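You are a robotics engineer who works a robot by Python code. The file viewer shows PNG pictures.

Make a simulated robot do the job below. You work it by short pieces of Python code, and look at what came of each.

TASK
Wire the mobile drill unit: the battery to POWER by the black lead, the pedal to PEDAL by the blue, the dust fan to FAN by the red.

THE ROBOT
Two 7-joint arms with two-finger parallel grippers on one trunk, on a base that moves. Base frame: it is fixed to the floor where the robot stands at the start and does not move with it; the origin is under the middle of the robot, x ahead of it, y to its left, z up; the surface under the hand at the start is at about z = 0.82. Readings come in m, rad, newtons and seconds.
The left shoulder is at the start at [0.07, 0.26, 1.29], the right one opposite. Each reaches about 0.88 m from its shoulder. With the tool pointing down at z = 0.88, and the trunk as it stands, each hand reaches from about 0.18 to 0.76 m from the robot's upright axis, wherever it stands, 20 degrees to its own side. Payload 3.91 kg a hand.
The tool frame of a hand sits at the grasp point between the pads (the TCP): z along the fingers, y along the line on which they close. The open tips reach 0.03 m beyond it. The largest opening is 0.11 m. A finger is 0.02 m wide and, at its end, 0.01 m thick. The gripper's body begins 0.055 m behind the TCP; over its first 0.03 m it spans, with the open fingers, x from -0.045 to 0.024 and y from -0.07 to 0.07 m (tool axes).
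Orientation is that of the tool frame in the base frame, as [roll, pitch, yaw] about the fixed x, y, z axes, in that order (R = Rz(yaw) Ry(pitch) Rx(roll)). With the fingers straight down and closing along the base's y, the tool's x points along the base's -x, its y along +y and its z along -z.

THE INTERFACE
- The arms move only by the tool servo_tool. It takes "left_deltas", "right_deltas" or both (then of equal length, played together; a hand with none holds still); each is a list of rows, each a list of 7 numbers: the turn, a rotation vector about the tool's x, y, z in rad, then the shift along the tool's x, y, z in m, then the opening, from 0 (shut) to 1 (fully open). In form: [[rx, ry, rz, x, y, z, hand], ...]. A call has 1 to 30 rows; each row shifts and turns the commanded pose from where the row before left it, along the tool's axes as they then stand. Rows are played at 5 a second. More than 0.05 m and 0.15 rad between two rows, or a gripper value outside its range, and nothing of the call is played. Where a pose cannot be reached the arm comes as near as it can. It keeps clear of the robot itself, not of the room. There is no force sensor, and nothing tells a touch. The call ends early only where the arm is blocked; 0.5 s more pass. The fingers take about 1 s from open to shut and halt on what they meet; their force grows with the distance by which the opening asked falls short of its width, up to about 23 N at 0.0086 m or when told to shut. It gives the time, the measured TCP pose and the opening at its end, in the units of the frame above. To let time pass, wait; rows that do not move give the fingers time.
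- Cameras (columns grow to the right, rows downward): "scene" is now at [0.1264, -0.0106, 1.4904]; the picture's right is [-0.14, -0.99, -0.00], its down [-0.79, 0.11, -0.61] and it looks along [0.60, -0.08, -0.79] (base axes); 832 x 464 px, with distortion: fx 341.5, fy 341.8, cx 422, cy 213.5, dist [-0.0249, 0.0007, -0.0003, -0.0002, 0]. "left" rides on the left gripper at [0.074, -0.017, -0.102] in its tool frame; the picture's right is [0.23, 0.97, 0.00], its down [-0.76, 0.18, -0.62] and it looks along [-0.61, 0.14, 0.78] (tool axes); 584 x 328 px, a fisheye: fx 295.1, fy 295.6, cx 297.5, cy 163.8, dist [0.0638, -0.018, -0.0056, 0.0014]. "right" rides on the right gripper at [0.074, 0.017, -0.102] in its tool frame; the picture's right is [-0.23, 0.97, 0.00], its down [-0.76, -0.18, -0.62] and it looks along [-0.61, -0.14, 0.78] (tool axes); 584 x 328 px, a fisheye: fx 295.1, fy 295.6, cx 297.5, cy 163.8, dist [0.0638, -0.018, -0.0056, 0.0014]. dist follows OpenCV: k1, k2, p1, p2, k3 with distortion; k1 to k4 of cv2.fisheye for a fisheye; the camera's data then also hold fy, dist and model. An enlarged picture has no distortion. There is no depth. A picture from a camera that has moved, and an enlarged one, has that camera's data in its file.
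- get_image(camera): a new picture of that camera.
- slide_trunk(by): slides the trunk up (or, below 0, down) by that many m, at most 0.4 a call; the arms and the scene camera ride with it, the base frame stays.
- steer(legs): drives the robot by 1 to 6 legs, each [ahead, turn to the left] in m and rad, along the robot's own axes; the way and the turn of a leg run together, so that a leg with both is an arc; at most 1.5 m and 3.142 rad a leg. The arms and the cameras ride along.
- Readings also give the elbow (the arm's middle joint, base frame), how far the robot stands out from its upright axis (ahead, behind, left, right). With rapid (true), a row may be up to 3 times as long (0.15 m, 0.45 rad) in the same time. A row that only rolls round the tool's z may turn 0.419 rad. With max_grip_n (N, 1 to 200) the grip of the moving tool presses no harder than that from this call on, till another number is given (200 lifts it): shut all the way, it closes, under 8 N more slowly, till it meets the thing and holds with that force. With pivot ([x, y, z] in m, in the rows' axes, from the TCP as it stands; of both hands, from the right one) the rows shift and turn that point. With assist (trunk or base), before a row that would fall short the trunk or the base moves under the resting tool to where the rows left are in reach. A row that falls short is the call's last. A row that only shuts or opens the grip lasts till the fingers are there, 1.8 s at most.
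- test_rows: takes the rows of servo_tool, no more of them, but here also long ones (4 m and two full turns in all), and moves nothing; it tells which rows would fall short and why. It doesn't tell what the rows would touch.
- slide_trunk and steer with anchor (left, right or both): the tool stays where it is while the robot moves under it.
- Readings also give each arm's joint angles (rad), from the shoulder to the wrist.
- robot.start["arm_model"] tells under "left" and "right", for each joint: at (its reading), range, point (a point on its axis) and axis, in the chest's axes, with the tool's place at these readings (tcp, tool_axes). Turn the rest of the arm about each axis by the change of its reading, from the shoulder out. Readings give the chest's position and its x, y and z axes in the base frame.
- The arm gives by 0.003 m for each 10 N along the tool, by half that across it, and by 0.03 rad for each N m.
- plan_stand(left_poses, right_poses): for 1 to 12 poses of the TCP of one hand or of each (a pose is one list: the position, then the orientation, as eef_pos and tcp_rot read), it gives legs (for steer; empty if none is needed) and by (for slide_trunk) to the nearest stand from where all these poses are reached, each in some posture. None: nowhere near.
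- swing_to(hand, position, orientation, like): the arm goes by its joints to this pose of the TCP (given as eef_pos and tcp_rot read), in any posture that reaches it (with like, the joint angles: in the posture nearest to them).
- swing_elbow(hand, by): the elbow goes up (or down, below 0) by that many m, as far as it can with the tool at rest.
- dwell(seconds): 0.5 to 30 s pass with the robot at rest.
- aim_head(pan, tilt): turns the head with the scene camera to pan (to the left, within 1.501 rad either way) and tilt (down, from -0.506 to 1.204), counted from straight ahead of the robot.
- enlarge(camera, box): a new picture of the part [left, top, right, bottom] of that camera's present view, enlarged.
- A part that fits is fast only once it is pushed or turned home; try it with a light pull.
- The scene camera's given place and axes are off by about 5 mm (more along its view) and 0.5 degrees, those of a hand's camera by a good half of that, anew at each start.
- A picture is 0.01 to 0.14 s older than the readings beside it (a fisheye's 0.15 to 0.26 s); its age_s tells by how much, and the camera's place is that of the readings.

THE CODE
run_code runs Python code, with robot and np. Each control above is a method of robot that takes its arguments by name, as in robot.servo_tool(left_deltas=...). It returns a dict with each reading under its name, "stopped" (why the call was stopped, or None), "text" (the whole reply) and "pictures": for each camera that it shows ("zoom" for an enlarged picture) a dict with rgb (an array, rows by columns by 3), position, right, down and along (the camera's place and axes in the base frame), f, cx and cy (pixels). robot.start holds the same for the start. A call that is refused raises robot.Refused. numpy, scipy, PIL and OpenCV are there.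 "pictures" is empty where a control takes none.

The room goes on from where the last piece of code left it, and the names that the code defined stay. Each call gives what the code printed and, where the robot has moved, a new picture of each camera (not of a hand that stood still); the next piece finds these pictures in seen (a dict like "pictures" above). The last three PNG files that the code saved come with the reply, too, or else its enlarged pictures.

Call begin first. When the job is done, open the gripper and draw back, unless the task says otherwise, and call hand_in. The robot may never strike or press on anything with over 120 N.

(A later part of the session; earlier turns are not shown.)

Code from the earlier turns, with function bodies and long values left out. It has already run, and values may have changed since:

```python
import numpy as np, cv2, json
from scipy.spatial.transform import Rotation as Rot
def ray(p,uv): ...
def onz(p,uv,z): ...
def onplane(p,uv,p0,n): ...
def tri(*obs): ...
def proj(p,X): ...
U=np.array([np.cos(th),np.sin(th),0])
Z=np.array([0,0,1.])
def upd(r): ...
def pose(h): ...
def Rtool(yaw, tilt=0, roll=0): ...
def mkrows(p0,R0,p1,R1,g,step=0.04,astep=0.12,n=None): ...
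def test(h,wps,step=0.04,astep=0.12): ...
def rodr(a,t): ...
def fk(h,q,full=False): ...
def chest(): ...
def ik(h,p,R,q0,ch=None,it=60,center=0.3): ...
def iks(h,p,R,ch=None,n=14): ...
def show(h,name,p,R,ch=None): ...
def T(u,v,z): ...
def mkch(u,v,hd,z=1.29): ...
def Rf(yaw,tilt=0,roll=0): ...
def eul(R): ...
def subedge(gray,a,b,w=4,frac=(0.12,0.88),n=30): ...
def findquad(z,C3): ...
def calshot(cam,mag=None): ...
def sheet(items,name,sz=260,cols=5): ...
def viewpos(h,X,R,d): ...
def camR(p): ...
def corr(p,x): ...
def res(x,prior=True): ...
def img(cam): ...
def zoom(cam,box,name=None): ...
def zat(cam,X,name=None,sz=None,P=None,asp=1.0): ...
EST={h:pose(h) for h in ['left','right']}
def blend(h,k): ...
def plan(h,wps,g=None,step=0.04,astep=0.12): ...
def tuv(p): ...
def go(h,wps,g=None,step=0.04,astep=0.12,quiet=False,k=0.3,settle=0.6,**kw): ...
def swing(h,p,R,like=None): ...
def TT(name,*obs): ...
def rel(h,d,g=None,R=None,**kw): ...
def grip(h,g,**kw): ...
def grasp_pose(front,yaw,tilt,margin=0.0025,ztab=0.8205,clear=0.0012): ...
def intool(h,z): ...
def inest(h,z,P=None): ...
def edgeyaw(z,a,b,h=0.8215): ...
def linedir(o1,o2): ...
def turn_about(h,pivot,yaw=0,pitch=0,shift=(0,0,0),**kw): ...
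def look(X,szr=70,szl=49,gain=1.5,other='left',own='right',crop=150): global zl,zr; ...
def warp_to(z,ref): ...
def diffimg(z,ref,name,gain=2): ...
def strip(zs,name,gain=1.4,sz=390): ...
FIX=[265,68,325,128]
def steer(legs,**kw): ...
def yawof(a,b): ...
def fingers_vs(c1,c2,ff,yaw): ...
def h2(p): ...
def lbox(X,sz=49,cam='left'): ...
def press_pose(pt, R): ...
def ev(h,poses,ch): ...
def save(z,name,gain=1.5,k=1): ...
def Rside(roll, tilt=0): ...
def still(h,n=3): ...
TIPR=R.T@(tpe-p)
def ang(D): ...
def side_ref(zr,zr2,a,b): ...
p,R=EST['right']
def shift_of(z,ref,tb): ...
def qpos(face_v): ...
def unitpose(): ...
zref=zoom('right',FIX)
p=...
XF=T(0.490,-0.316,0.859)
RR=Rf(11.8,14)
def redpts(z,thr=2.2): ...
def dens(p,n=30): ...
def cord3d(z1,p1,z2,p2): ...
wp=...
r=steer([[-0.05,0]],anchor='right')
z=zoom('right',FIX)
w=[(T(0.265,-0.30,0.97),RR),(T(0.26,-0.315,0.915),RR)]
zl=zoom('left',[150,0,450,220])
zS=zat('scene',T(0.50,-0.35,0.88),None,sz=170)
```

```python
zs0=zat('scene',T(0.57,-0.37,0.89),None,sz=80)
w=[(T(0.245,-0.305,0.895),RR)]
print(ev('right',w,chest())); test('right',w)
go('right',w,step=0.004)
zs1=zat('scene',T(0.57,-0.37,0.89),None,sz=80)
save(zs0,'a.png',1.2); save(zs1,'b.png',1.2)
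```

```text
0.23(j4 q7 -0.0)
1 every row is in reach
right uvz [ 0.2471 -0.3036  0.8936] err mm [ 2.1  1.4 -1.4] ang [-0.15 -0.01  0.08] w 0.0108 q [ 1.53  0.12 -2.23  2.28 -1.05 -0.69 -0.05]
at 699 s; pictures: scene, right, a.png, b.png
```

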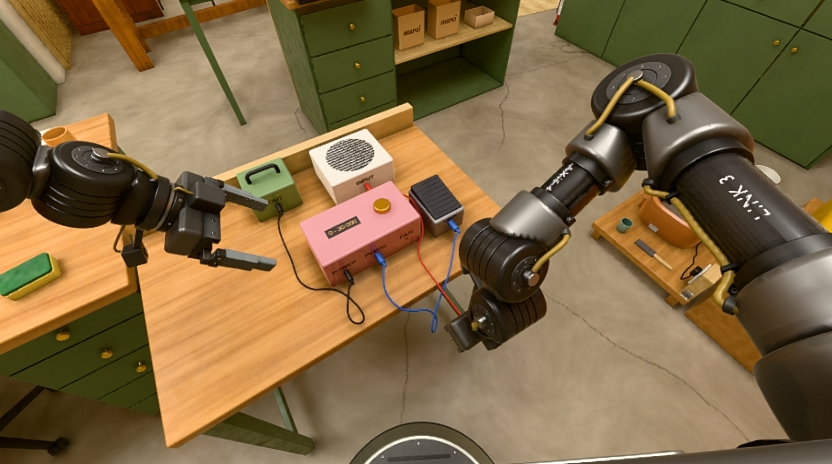

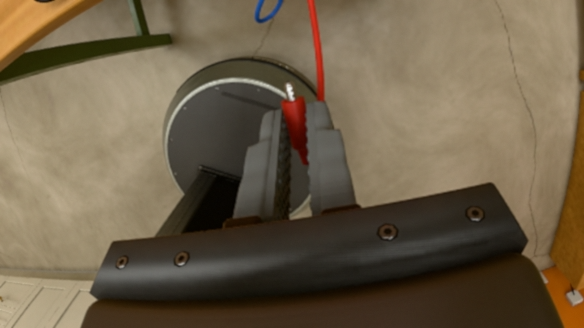

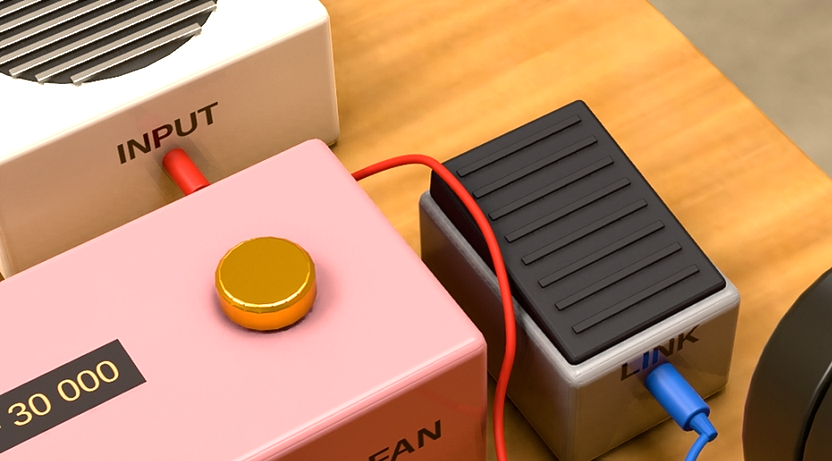

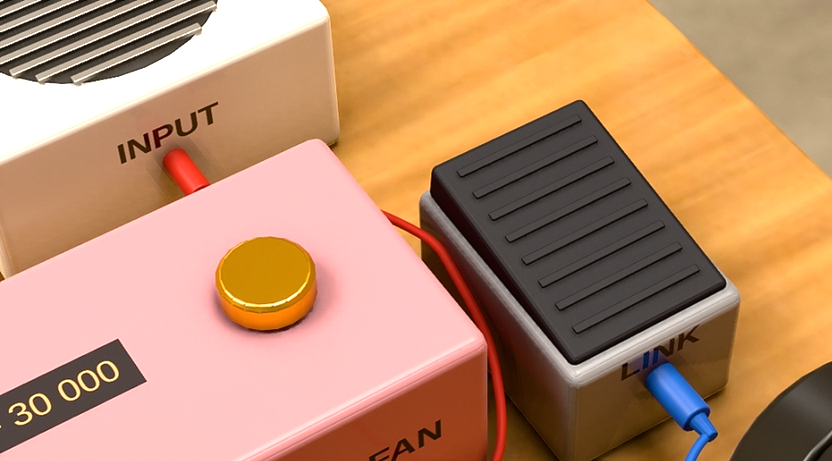

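```python
w=[(T(0.28,-0.31,0.93),RR),(T(0.35,-0.315,0.935),RR)]
go('right',w,step=0.012)
zl=zoom('left',[130,0,450,220]); save(zl,'a.png',1.3,1)
zS=zat('scene',T(0.47,-0.35,0.88),None,sz=170); save(zS,'b.png',1.2)
```

```text
right uvz [ 0.3498 -0.3126  0.9348] err mm [-0.2  2.4 -0.2] ang [ 0.25 -0.22  0.05] w 0.0108 q [ 1.64  0.15 -2.09  2.02 -1.   -0.39 -0.3 ]
at 702 s; pictures: scene, right, a.png, b.png
```

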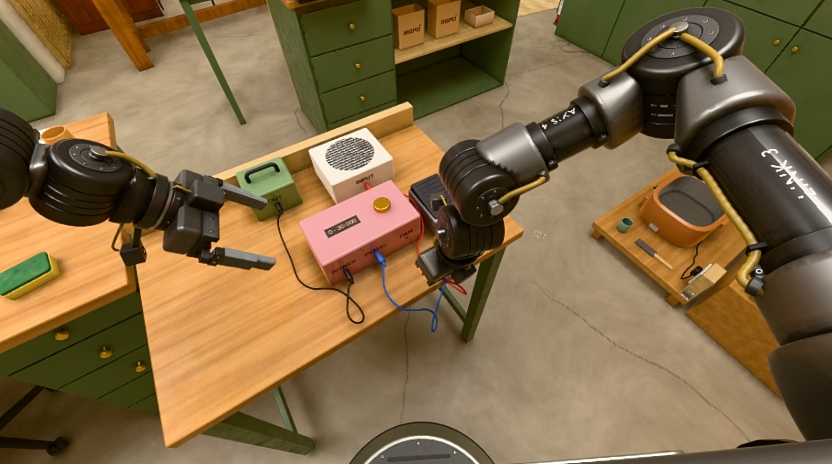

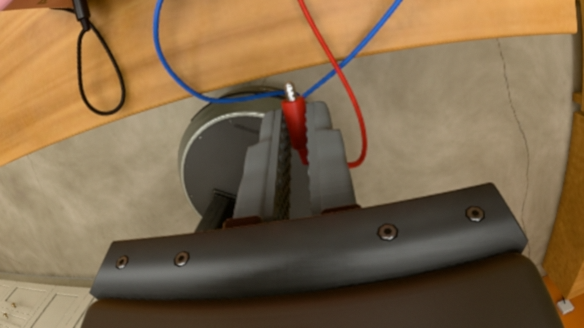

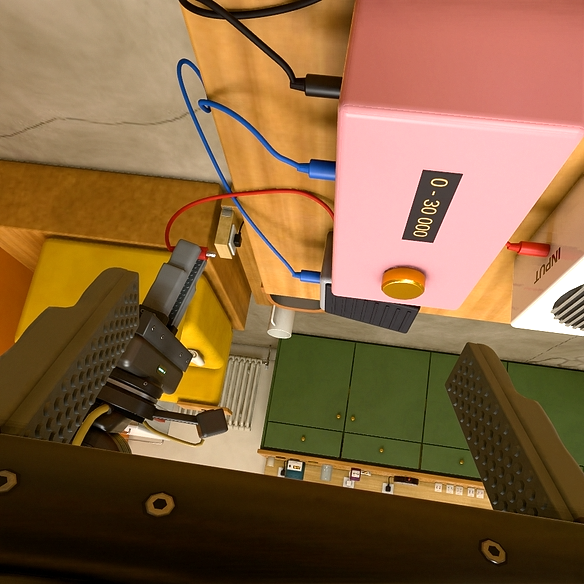

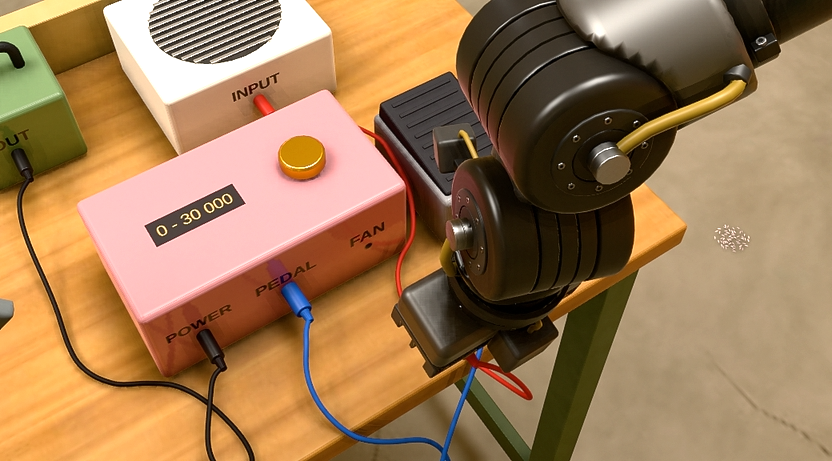

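```python
go('right',[(T(0.40,-0.316,0.92),RR),(T(0.428,-0.316,0.888),RR)],step=0.01,k=0.5)
RV=Rtool(-72,22); pv=viewpos('left',XF-0.01*U,RV,0.32)+0.025*Z; print(tuv(pv))
w=[(pv+T(0.02,0.05,0.04),RV),(pv,RV)]
print(ev('left',w,chest())); test('left',w)
```

```text
right uvz [ 0.4281 -0.316   0.8885] err mm [0.1 0.  0.5] ang [ 0.25 -0.22  0.05] w 0.0108 q [ 1.54  0.07 -2.1   1.63 -0.91 -0.28 -0.56]
[ 0.4315 -0.1537  0.9764]
 0.17(j4 q7  2.2)  0.28(j4 q7  2.2)
6 every row is in reach
at 705 s; pictures: scene, right
```

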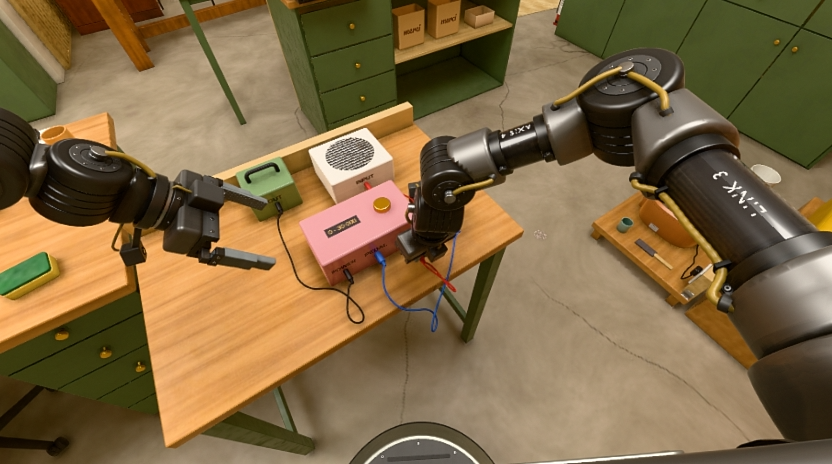

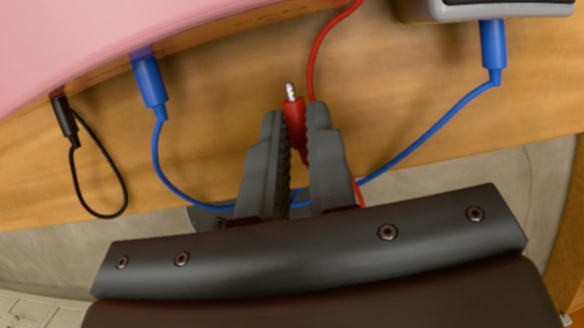

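```python
go('left',w,step=0.02)
zl=zat('left',XF-0.018*U,None,sz=80); save(zl,'a.png',1.6,2)
zr=zoom('right',[215,0,355,140]); save(zr,'b.png',1.6,2)
print(proj(zl,XF)*2,proj(zr,XF)*2)
```

```text
left uvz [ 0.431  -0.1553  0.9769] err mm [-0.5 -1.6  0.5] ang [ 0.22 -0.13  0.08] w 0.1097 q [ 1.43  0.54 -1.67  2.23 -1.2  -0.45  2.23]
[797.6876 647.8158] [497.245  175.2737]
at 708 s; pictures: scene, left, a.png, b.png
```

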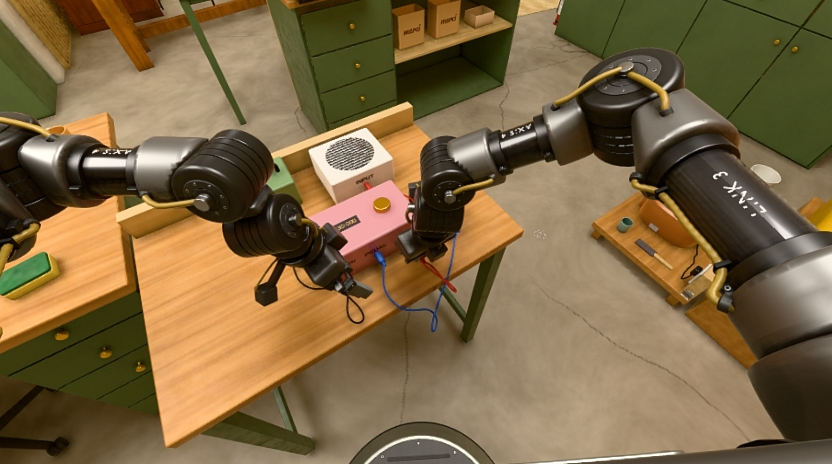

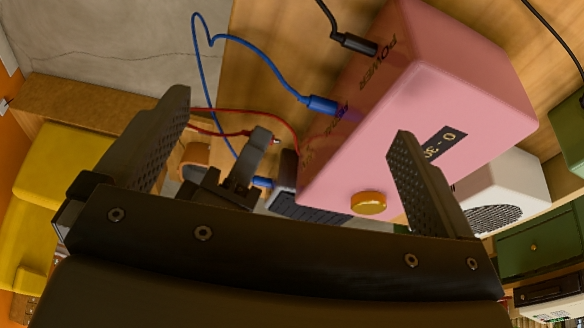

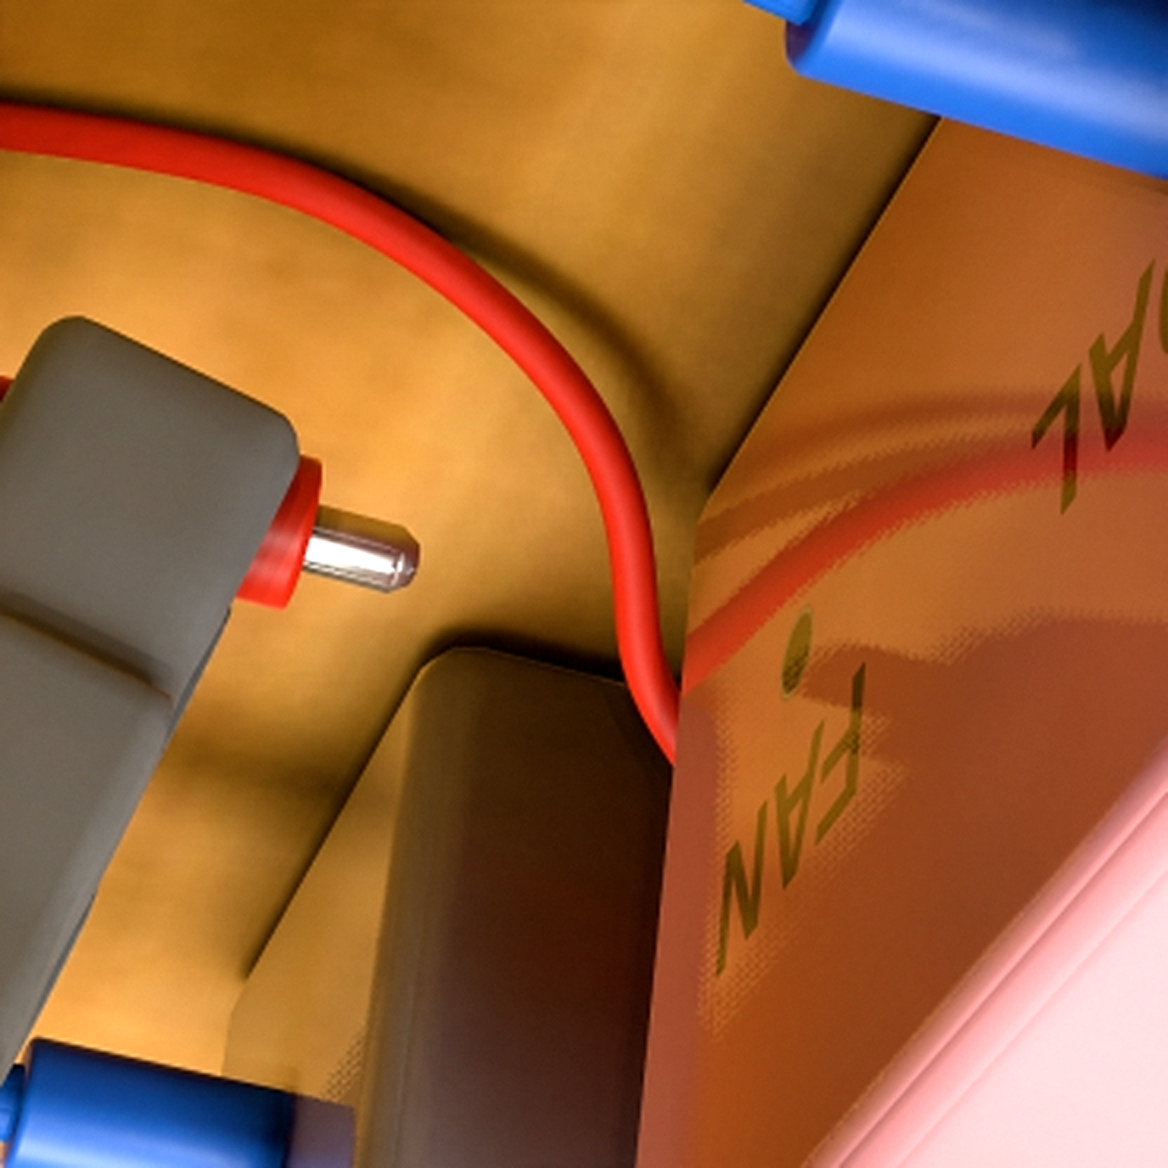

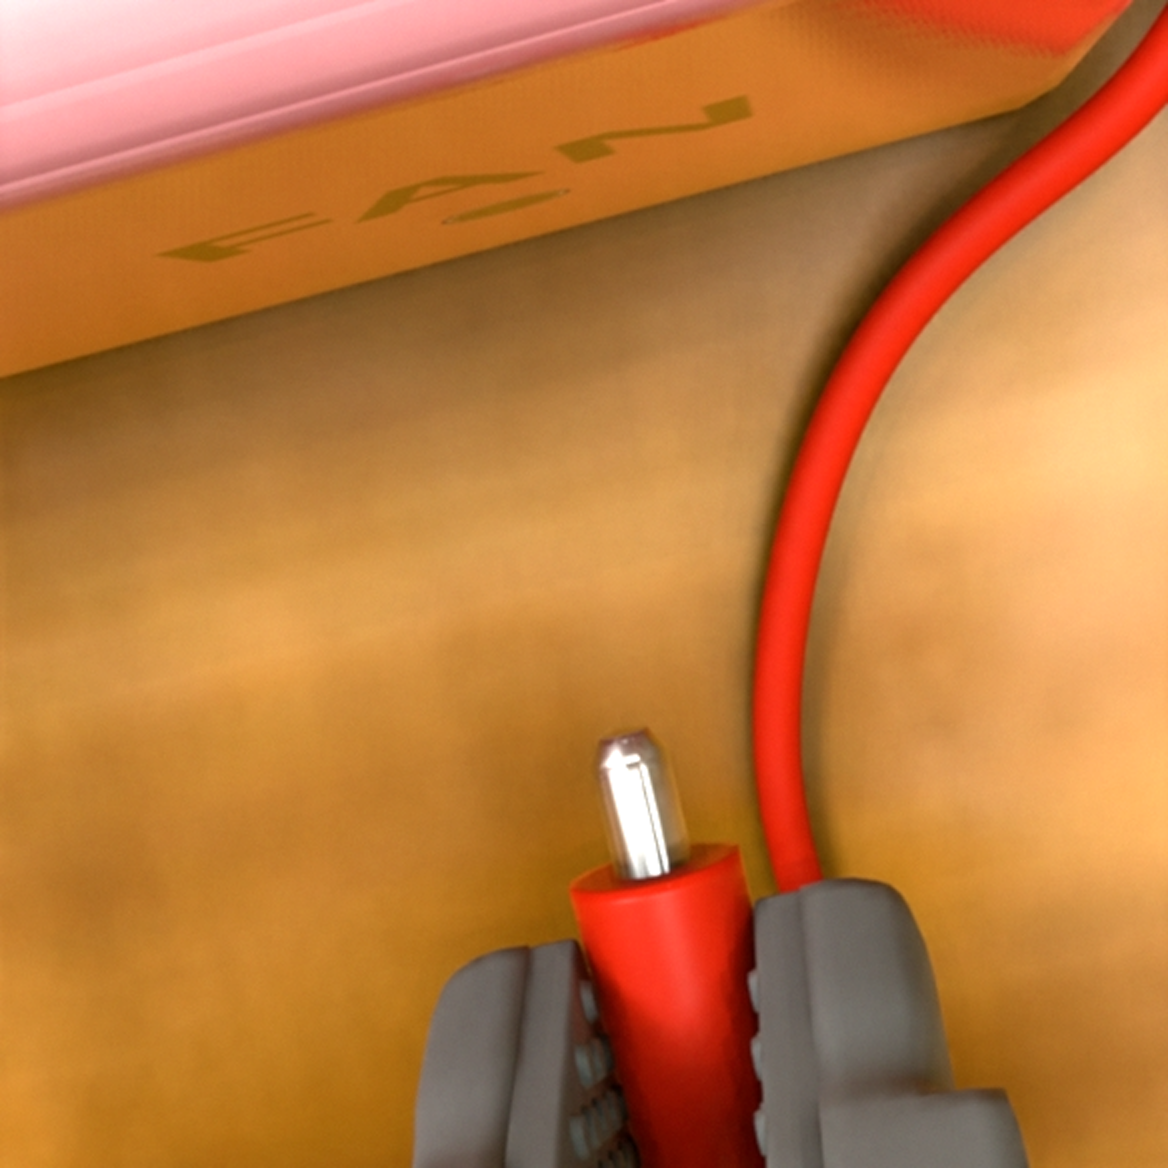

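```python
H=TT('hole',(zl,h2((797,654))),(zr,h2((506,206))))
TP=TT('tip',(zl,h2((414,568))),(zr,h2((623,737))))
BS=TT('base',(zl,h2((311,541))),(zr,h2((654,865))))
print('dir',linedir((zl,h2((311,541)),h2((414,568))),(zr,h2((654,865)),h2((623,737)))))
print('dir(top edge of pin)',linedir((zl,h2((318,506)),h2((402,526))),(zr,h2((689,850)),h2((667,760)))))
print('edge R',edgeyaw(zr,h2((0,377)),h2((1020,108))))
print('edge L',edgeyaw(zl,h2((940,118)),h2((712,492))))
print('H-TP',tuv(H-TP)*1000)
p,R=pose('right'); print('tip by TIPR',tuv(p+R@TIPR), 'yaw',yawof(R) if callable(yawof) else None)
```

```text
hole uvz [ 0.4891 -0.316   0.8597] [0.0009, 0.0009]
tip uvz [ 0.4576 -0.3162  0.8608] [0.0011, 0.0011]
base uvz [ 0.4492 -0.3164  0.8608] [0.0013, 0.0013]
dir (array([0.977 , 0.2117, 0.0254]), np.float64(12.226512309454307), np.float64(1.4535767829369333))
dir(top edge of pin) (array([0.9748, 0.2232, 0.0039]), np.float64(12.8993862903918), np.float64(0.22231923748818766))
edge R (array([ 0.4881, -0.2691,  0.8215]), array([ 0.4896, -0.3505,  0.8215]), np.float64(11.995757886962494))
edge L (array([ 0.4915, -0.2943,  0.8215]), array([ 0.4924, -0.3494,  0.8215]), np.float64(11.7704971572917))
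H-TP [31.5174  0.2167 -1.1433]
Traceback (most recent call last):
  File "code151", line 9, in <module>
    p,R=pose('right'); print('tip by TIPR',tuv(p+R@TIPR), 'yaw',yawof(R) if callable(yawof) else None)
                                                                ~~~~~^^^
TypeError: yawof() missing 1 required positional argument: 'b'
at 708 s; pictures: none, as the robot has not moved
```

```python
NU=np.array([np.cos(np.radians(1.0)),np.sin(np.radians(1.0)),0])
zl0,zr0=zl,zr; P0=pose('right'); E0=EST['right']
rel('right',tuple(NU*0.0215+np.array([0,-0.0003,-0.0011])),step=0.004)
print('moved',tuv(pose('right')[0]-P0[0])*1000)
zl=zat('left',H-0.003*U,None,sz=56); save(zl,'a.png',1.8,2)
zr=zoom('right',[215,0,355,140]); save(zr,'b.png',1.6,2)
```

```text
right uvz [ 0.4494 -0.3153  0.8877] err mm [-0.1  0.6  0.6] ang [ 0.12 -0.11  0.03] w 0.0108 q [ 1.53  0.04 -2.09  1.54 -0.9  -0.23 -0.61]
moved [21.193   1.1069 -0.6   ]
at 710 s; pictures: scene, right, a.png, b.png
```

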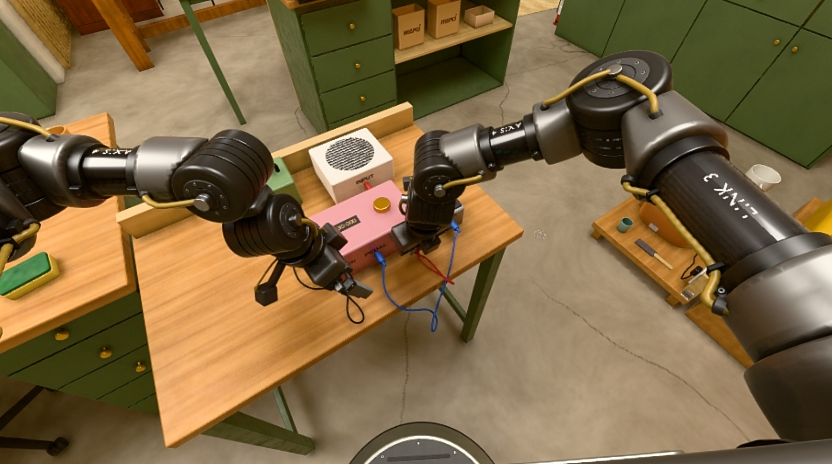

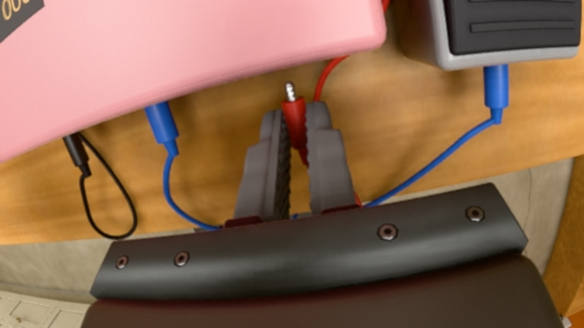

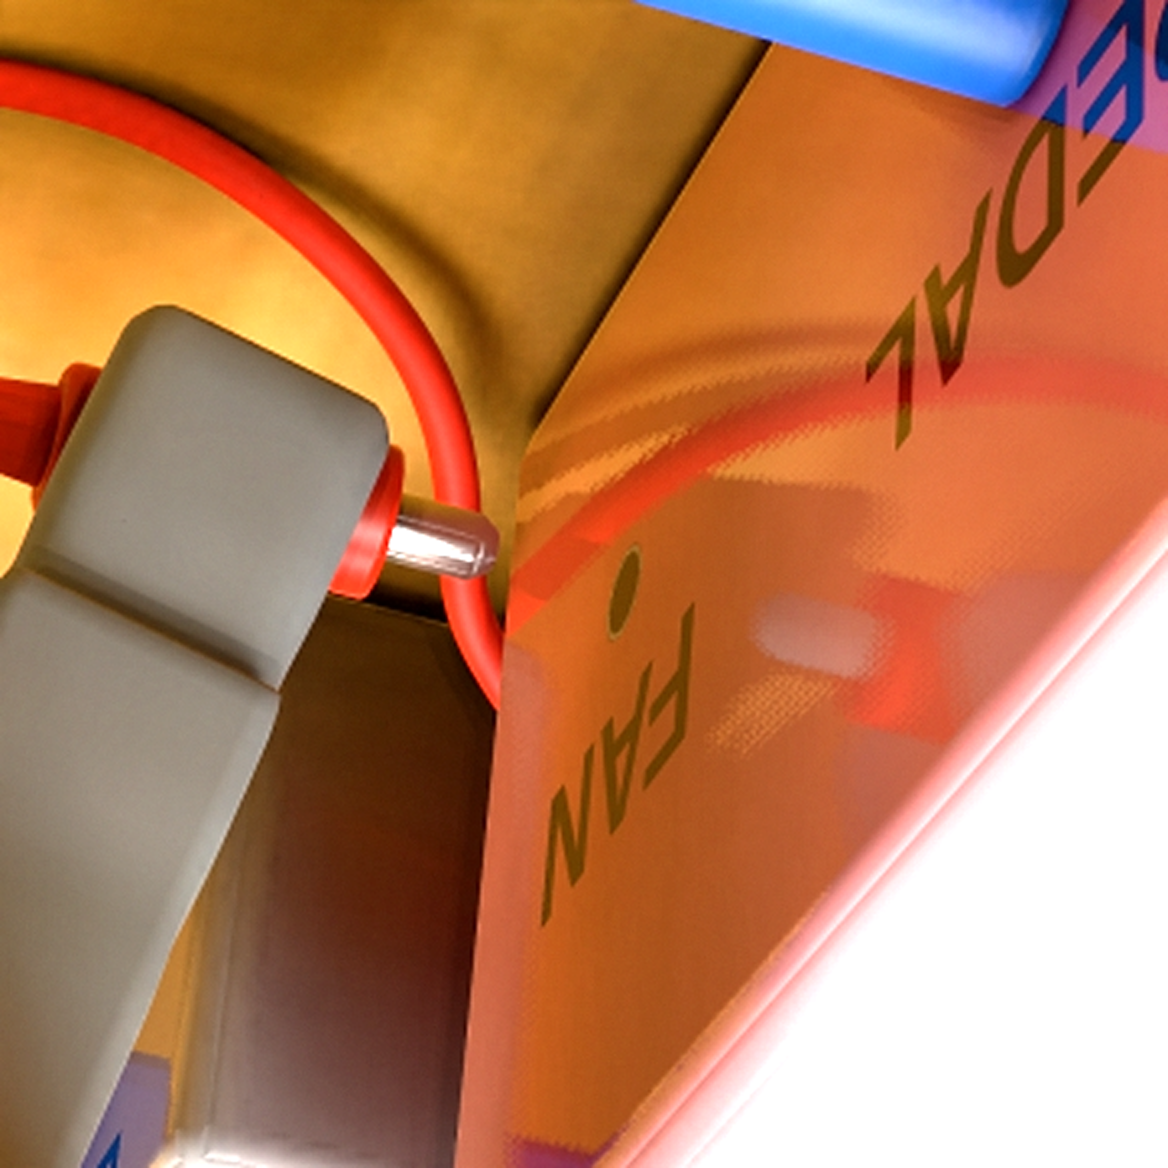

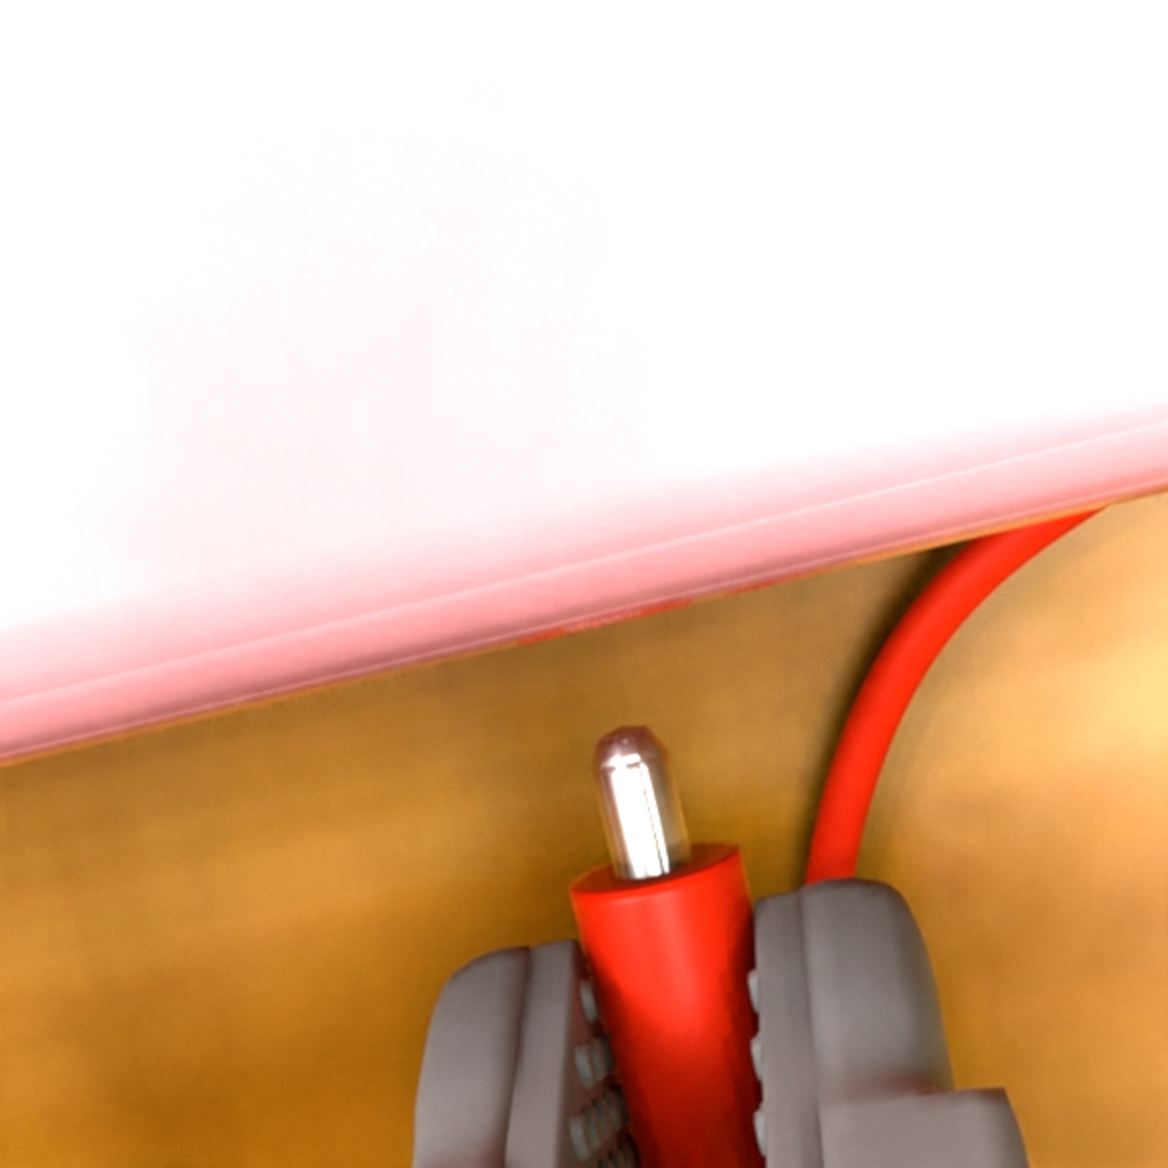

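```python
N3=T(*NU); V3=np.cross(Z,N3)
def foot(z,tip,mir,hole,Hh):
    Hh=onplane(z,h2(hole),Hh,N3) if False else Hh
    def onp(uv):
        o,d=ray(z,h2(uv)); return o+d*((Hh-o)@N3)/(d@N3)
    h=onp(hole)
    o,d1=ray(z,h2(tip)); _,d2=ray(z,h2(mir))
    # mirror the second ray in the face
    o2=o-2*((o-Hh)@N3)*N3; d2=d2-2*(d2@N3)*N3
    A=np.stack([d1,-d2],1); s=np.linalg.lstsq(A,o2-o,rcond=None)[0]
    X=(o+s[0]*d1+o2+s[1]*d2)/2
    e=(X-h)*1000; print('tip-hole: along %.2f  v %.2f  z %.2f'%(e@N3,e@V3,e[2]),' miss',np.linalg.norm(o+s[0]*d1-o2-s[1]*d2)*1000)
    return e
foot(zl,(497,553),(751,619),(624,591),H)
foot(zl,(497,553),(753,619),(624,591),H)
c=proj(zl,H)*2
print('per mm: v',proj(zl,H+0.001*V3)*2-c,'z',proj(zl,H+0.001*Z)*2-c,'n',proj(zl,H+0.001*N3)*2-c)
```

```text
tip-hole: along -10.26  v 0.15  z -0.34  miss 0.29758118952569745
tip-hole: along -10.33  v 0.40  z -0.19  miss 0.26131347207190114
per mm: v [ 4.4387 -6.6155] z [-0.7268 10.9389] n [12.2955  2.9931]
at 710 s; pictures: none, as the robot has not moved
```

```python
LB=lbox(H-0.003*U) if False else None
PLs=img('left'); c=proj(PLs,H-0.003*U); LBF=[c[0]-24,c[1]-24,c[0]+24,c[1]+24]
rel('right',tuple(NU*0.0075+np.array([0,-0.0002,0.0001])),step=0.002)
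zl=zoom('left',LBF); save(zl,'a.png',1.8,2)
```

```text
right uvz [ 0.4567 -0.3159  0.8869] err mm [-0.3  0.1 -0.3] ang [ 0.12 -0.11  0.03] w 0.0108 q [ 1.53  0.03 -2.09  1.51 -0.9  -0.21 -0.63]
at 712 s; pictures: scene, right, a.png
```

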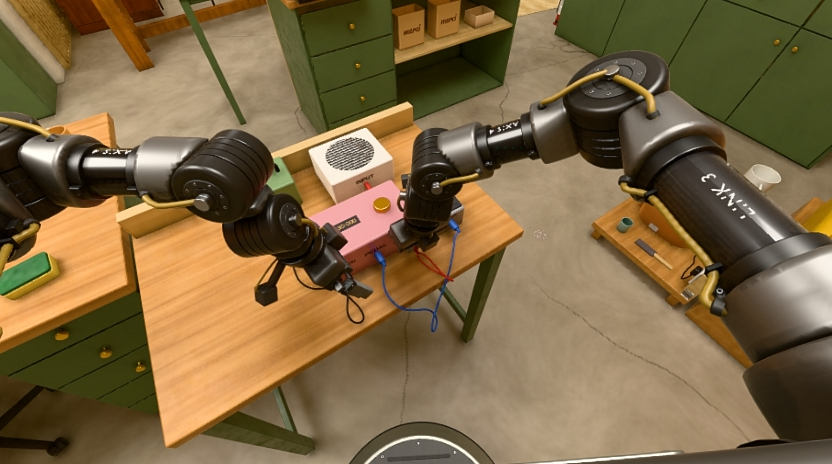

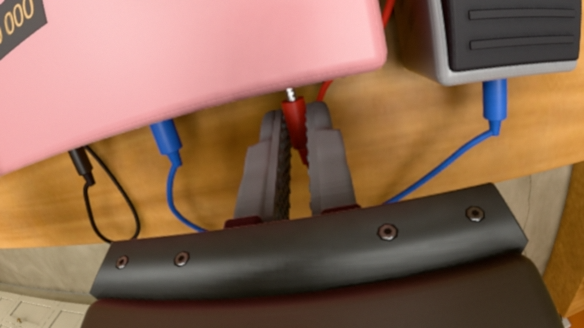

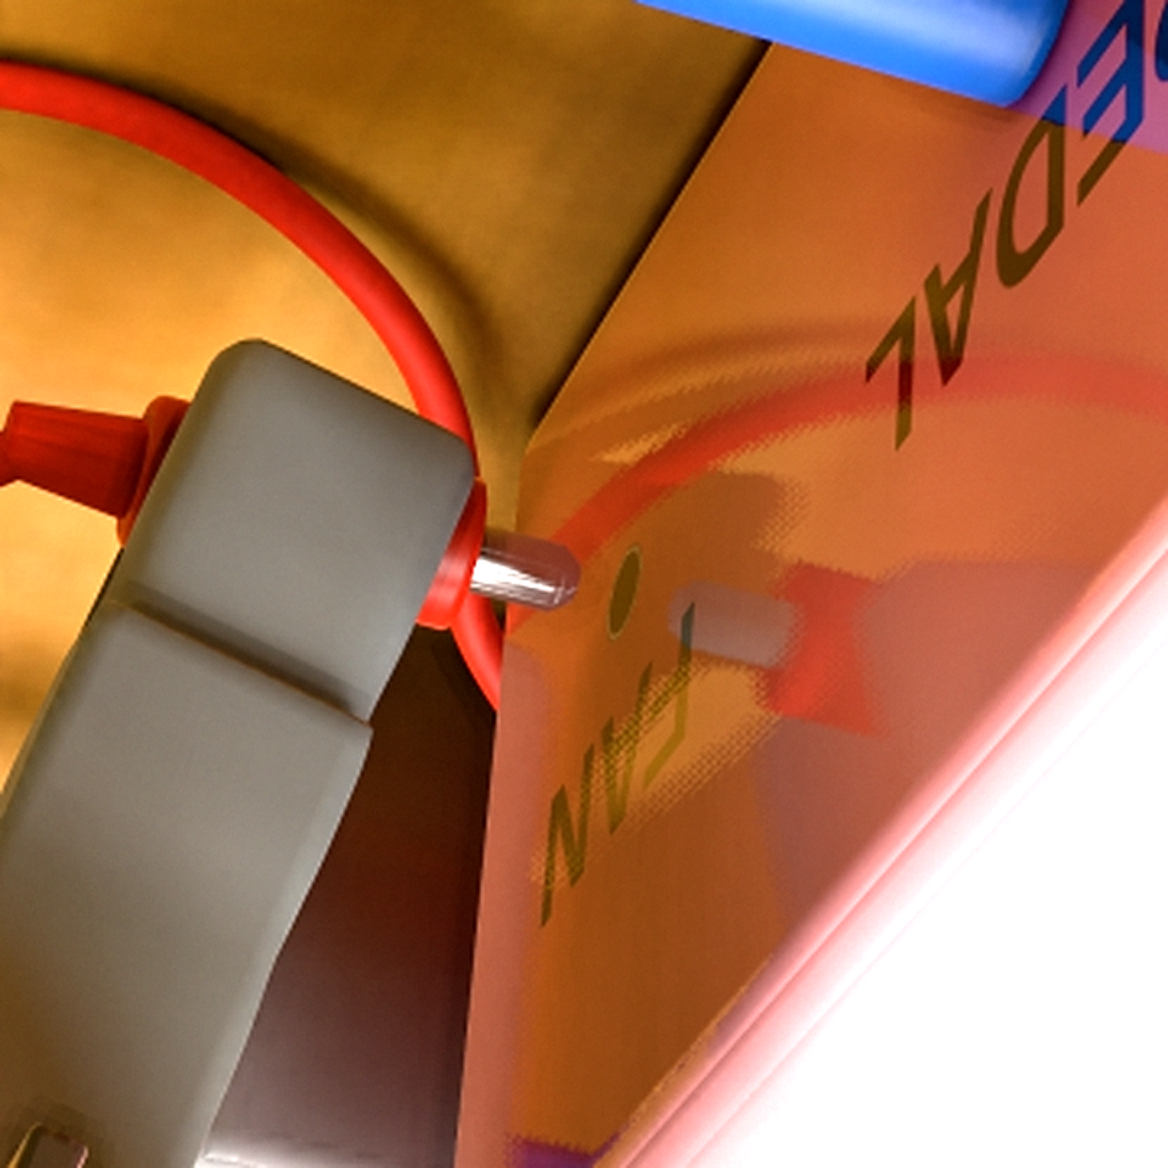

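```python
zs_=[zl]
for d in [0.003,0.002,0.002]:
    rel('right',tuple(NU*d),step=0.002)
    zs_.append(zoom('left',LBF))
strip(zs_[1:],'a.png',1.8,390); save(zs_[-1],'b.png',1.8,2)
```

```text
right uvz [ 0.4592 -0.3162  0.8878] err mm [-0.8 -0.2  0.6] ang [ 0.12 -0.11  0.03] w 0.0108 q [ 1.53  0.02 -2.09  1.5  -0.9  -0.21 -0.63]
right uvz [ 0.4613 -0.3139  0.887 ] err mm [-0.8  2.  -0.2] ang [ 0.13 -0.11  0.08] w 0.0108 q [ 1.52  0.02 -2.09  1.49 -0.9  -0.2  -0.64]
right uvz [ 0.4628 -0.3156  0.8869] err mm [-1.2  0.2 -0.3] ang [0.1  0.   0.08] w 0.0108 q [ 1.52  0.02 -2.09  1.48 -0.9  -0.19 -0.64]
at 715 s; pictures: scene, right, a.png, b.png
```

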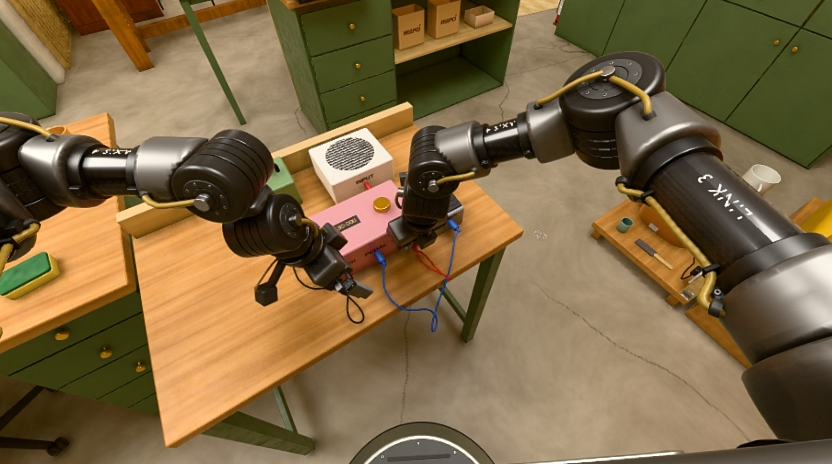

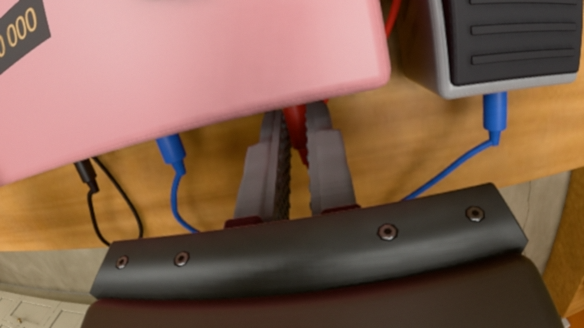

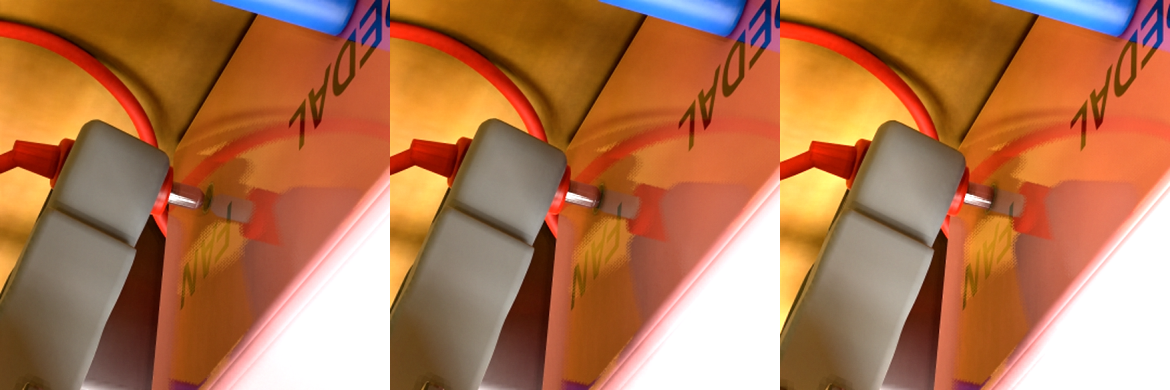

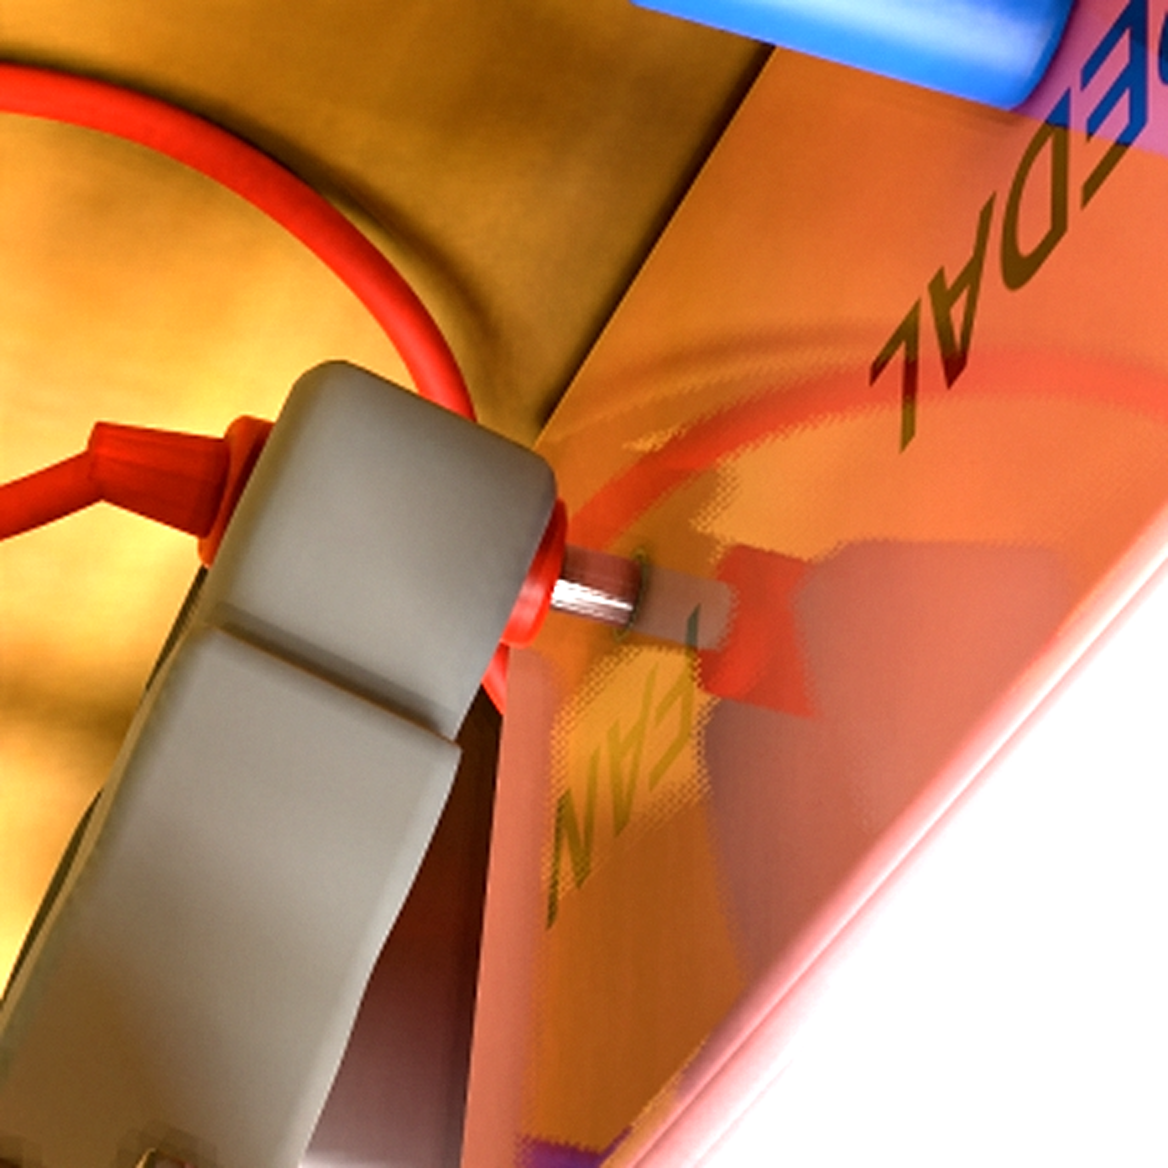

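```python
RH=Rside(15,-4); tipH=lambda u,z: T(u,-0.317,z)-RH@np.array([0,0,0.03])
zr_in=zoom('right',[215,20,415,160]); 
p,R=EST['left']
Rm=Rot.from_matrix(np.stack([R,RH])); from scipy.spatial.transform import Slerp
S=Slerp([0,1],Rm)
w=[(T(0.47,-0.11,1.04),R),(T(0.55,-0.13,1.07),S(0.35).as_matrix()),(T(0.62,-0.20,1.07),S(0.8).as_matrix()),(tipH(0.636,1.0),RH)]
print(ev('left',w,chest())); test('left',w)
```

```text
0.21(j4 q7  2.2)  0.52(j5 q7  1.3)  0.53(j5 q7  0.4)  0.46(j2 q7 -0.1)
18 every row is in reach
at 715 s; pictures: scene, 1200_zoom.png
```

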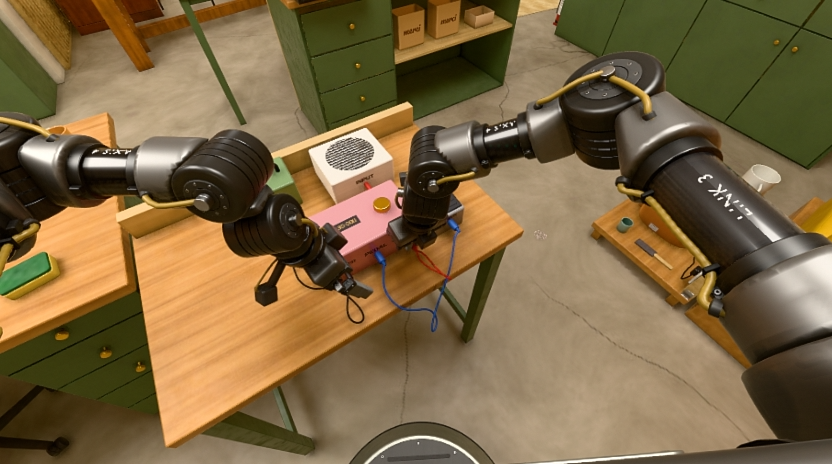

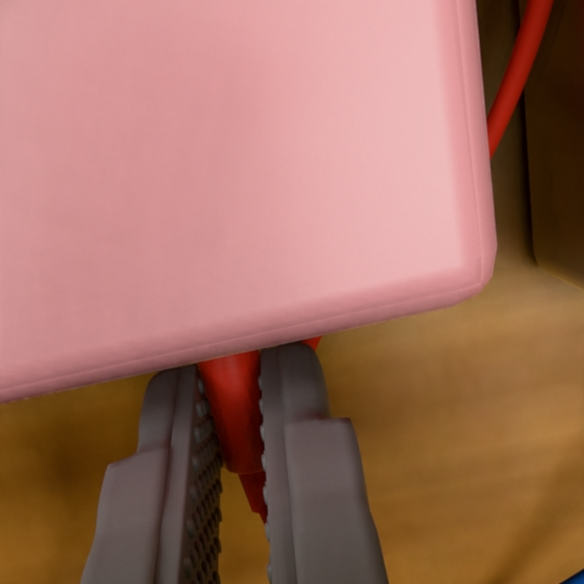

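```python
go('left',w[:1],g=1.0,step=0.03)
go('left',w[1:],g=0.0,step=0.03,k=0.5)
zS=zat('scene',T(0.60,-0.32,0.94),None,sz=140); save(zS,'a.png',1.2)
P=img('left'); save(P,'b.png',1.3,2)
print(proj(P,T(0.6145,-0.317,0.9135))*2)
```

```text
left uvz [ 0.4655 -0.1098  1.041 ] err mm [-4.5  0.2  1. ] ang [ 0.15 -0.09  0.06] w 0.1097 q [ 1.57  0.72 -1.59  2.31 -1.25 -0.25  2.19]
left uvz [ 0.6372 -0.3057  1.0283] err mm [-0.8  3.5 -0.6] ang [0.1  0.05 0.17] w 0.0001 q [ 1.65  0.07 -1.91  0.8  -1.14  0.43 -0.23]
[534.6007 151.996 ]
at 721 s; pictures: scene, left, a.png, b.png
```

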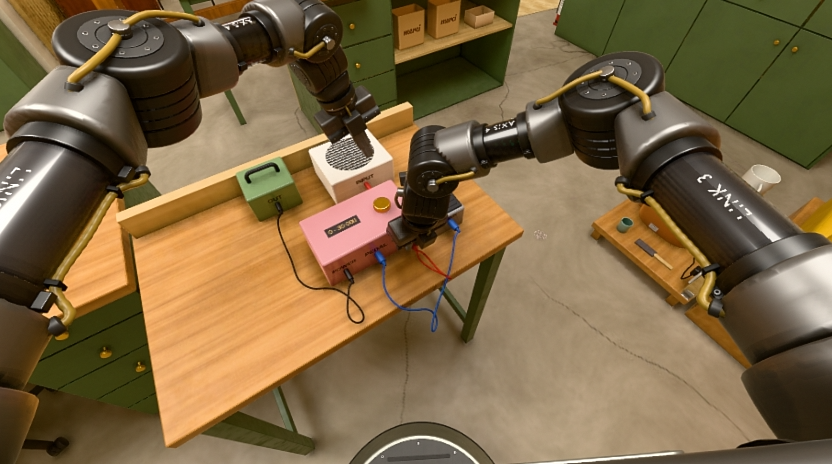

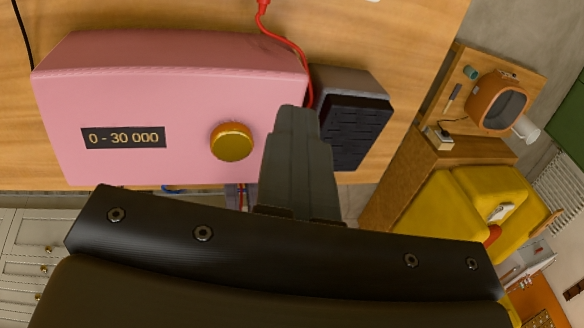

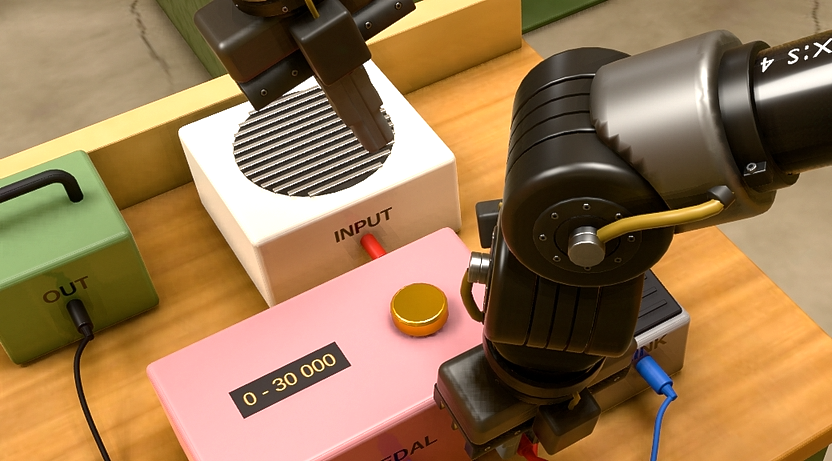

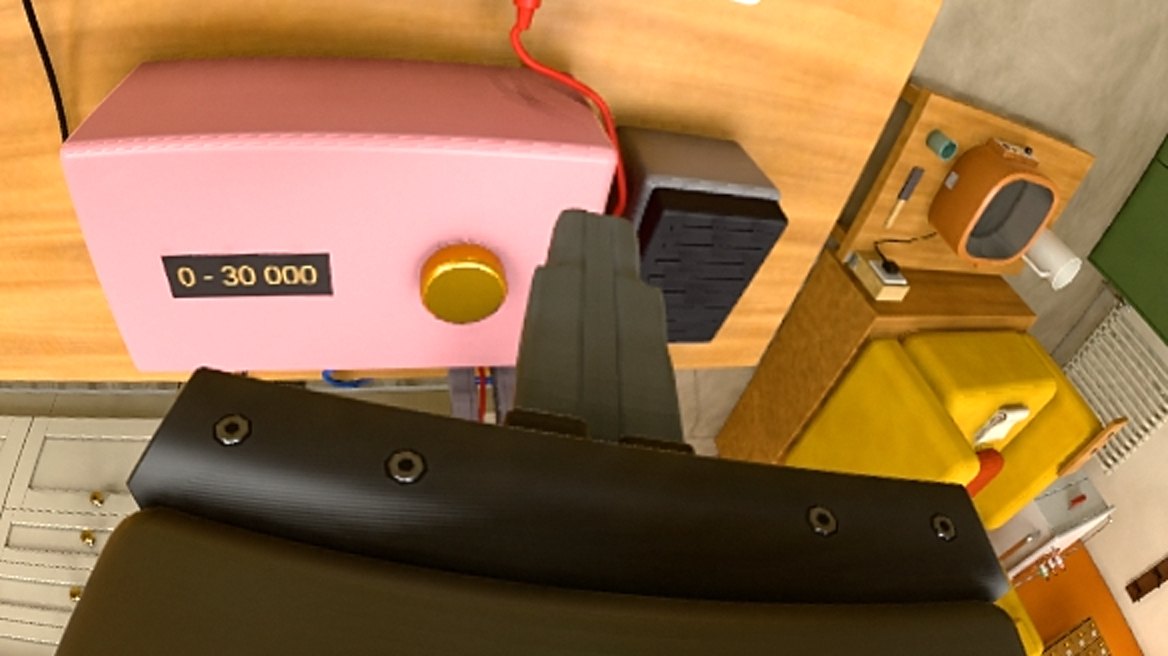

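```python
print(edgeyaw(P,h2((145,61)),h2((500,66))))
print('plug tail',tuv(onz(P,h2((523,28)),0.858)))
go('left',[(tipH(0.638,0.93),RH),(tipH(0.638,0.895),RH)],step=0.012,k=0.5)
zS=zat('scene',T(0.60,-0.32,0.92),None,sz=100); save(zS,'a.png',1.2)
P=img('left'); save(P,'b.png',1.3,2)
z=zoom('right',[215,20,415,160]); strip([zr_in,z],'c.png',1.3,500)
```

```text
(array([ 0.6139, -0.1318,  0.8215]), array([ 0.6165, -0.314 ,  0.8215]), np.float64(11.748564715295501))
plug tail [ 0.6476 -0.3149  0.858 ]
left uvz [ 0.6393 -0.3093  0.9255] err mm [-0.7 -0.   1.6] ang [-0.02  0.03  0.12] w 0.0001 q [ 1.47 -0.03 -2.02  0.56 -0.99  0.47 -0.3 ]
at 725 s; pictures: scene, left, a.png, b.png, c.png
```

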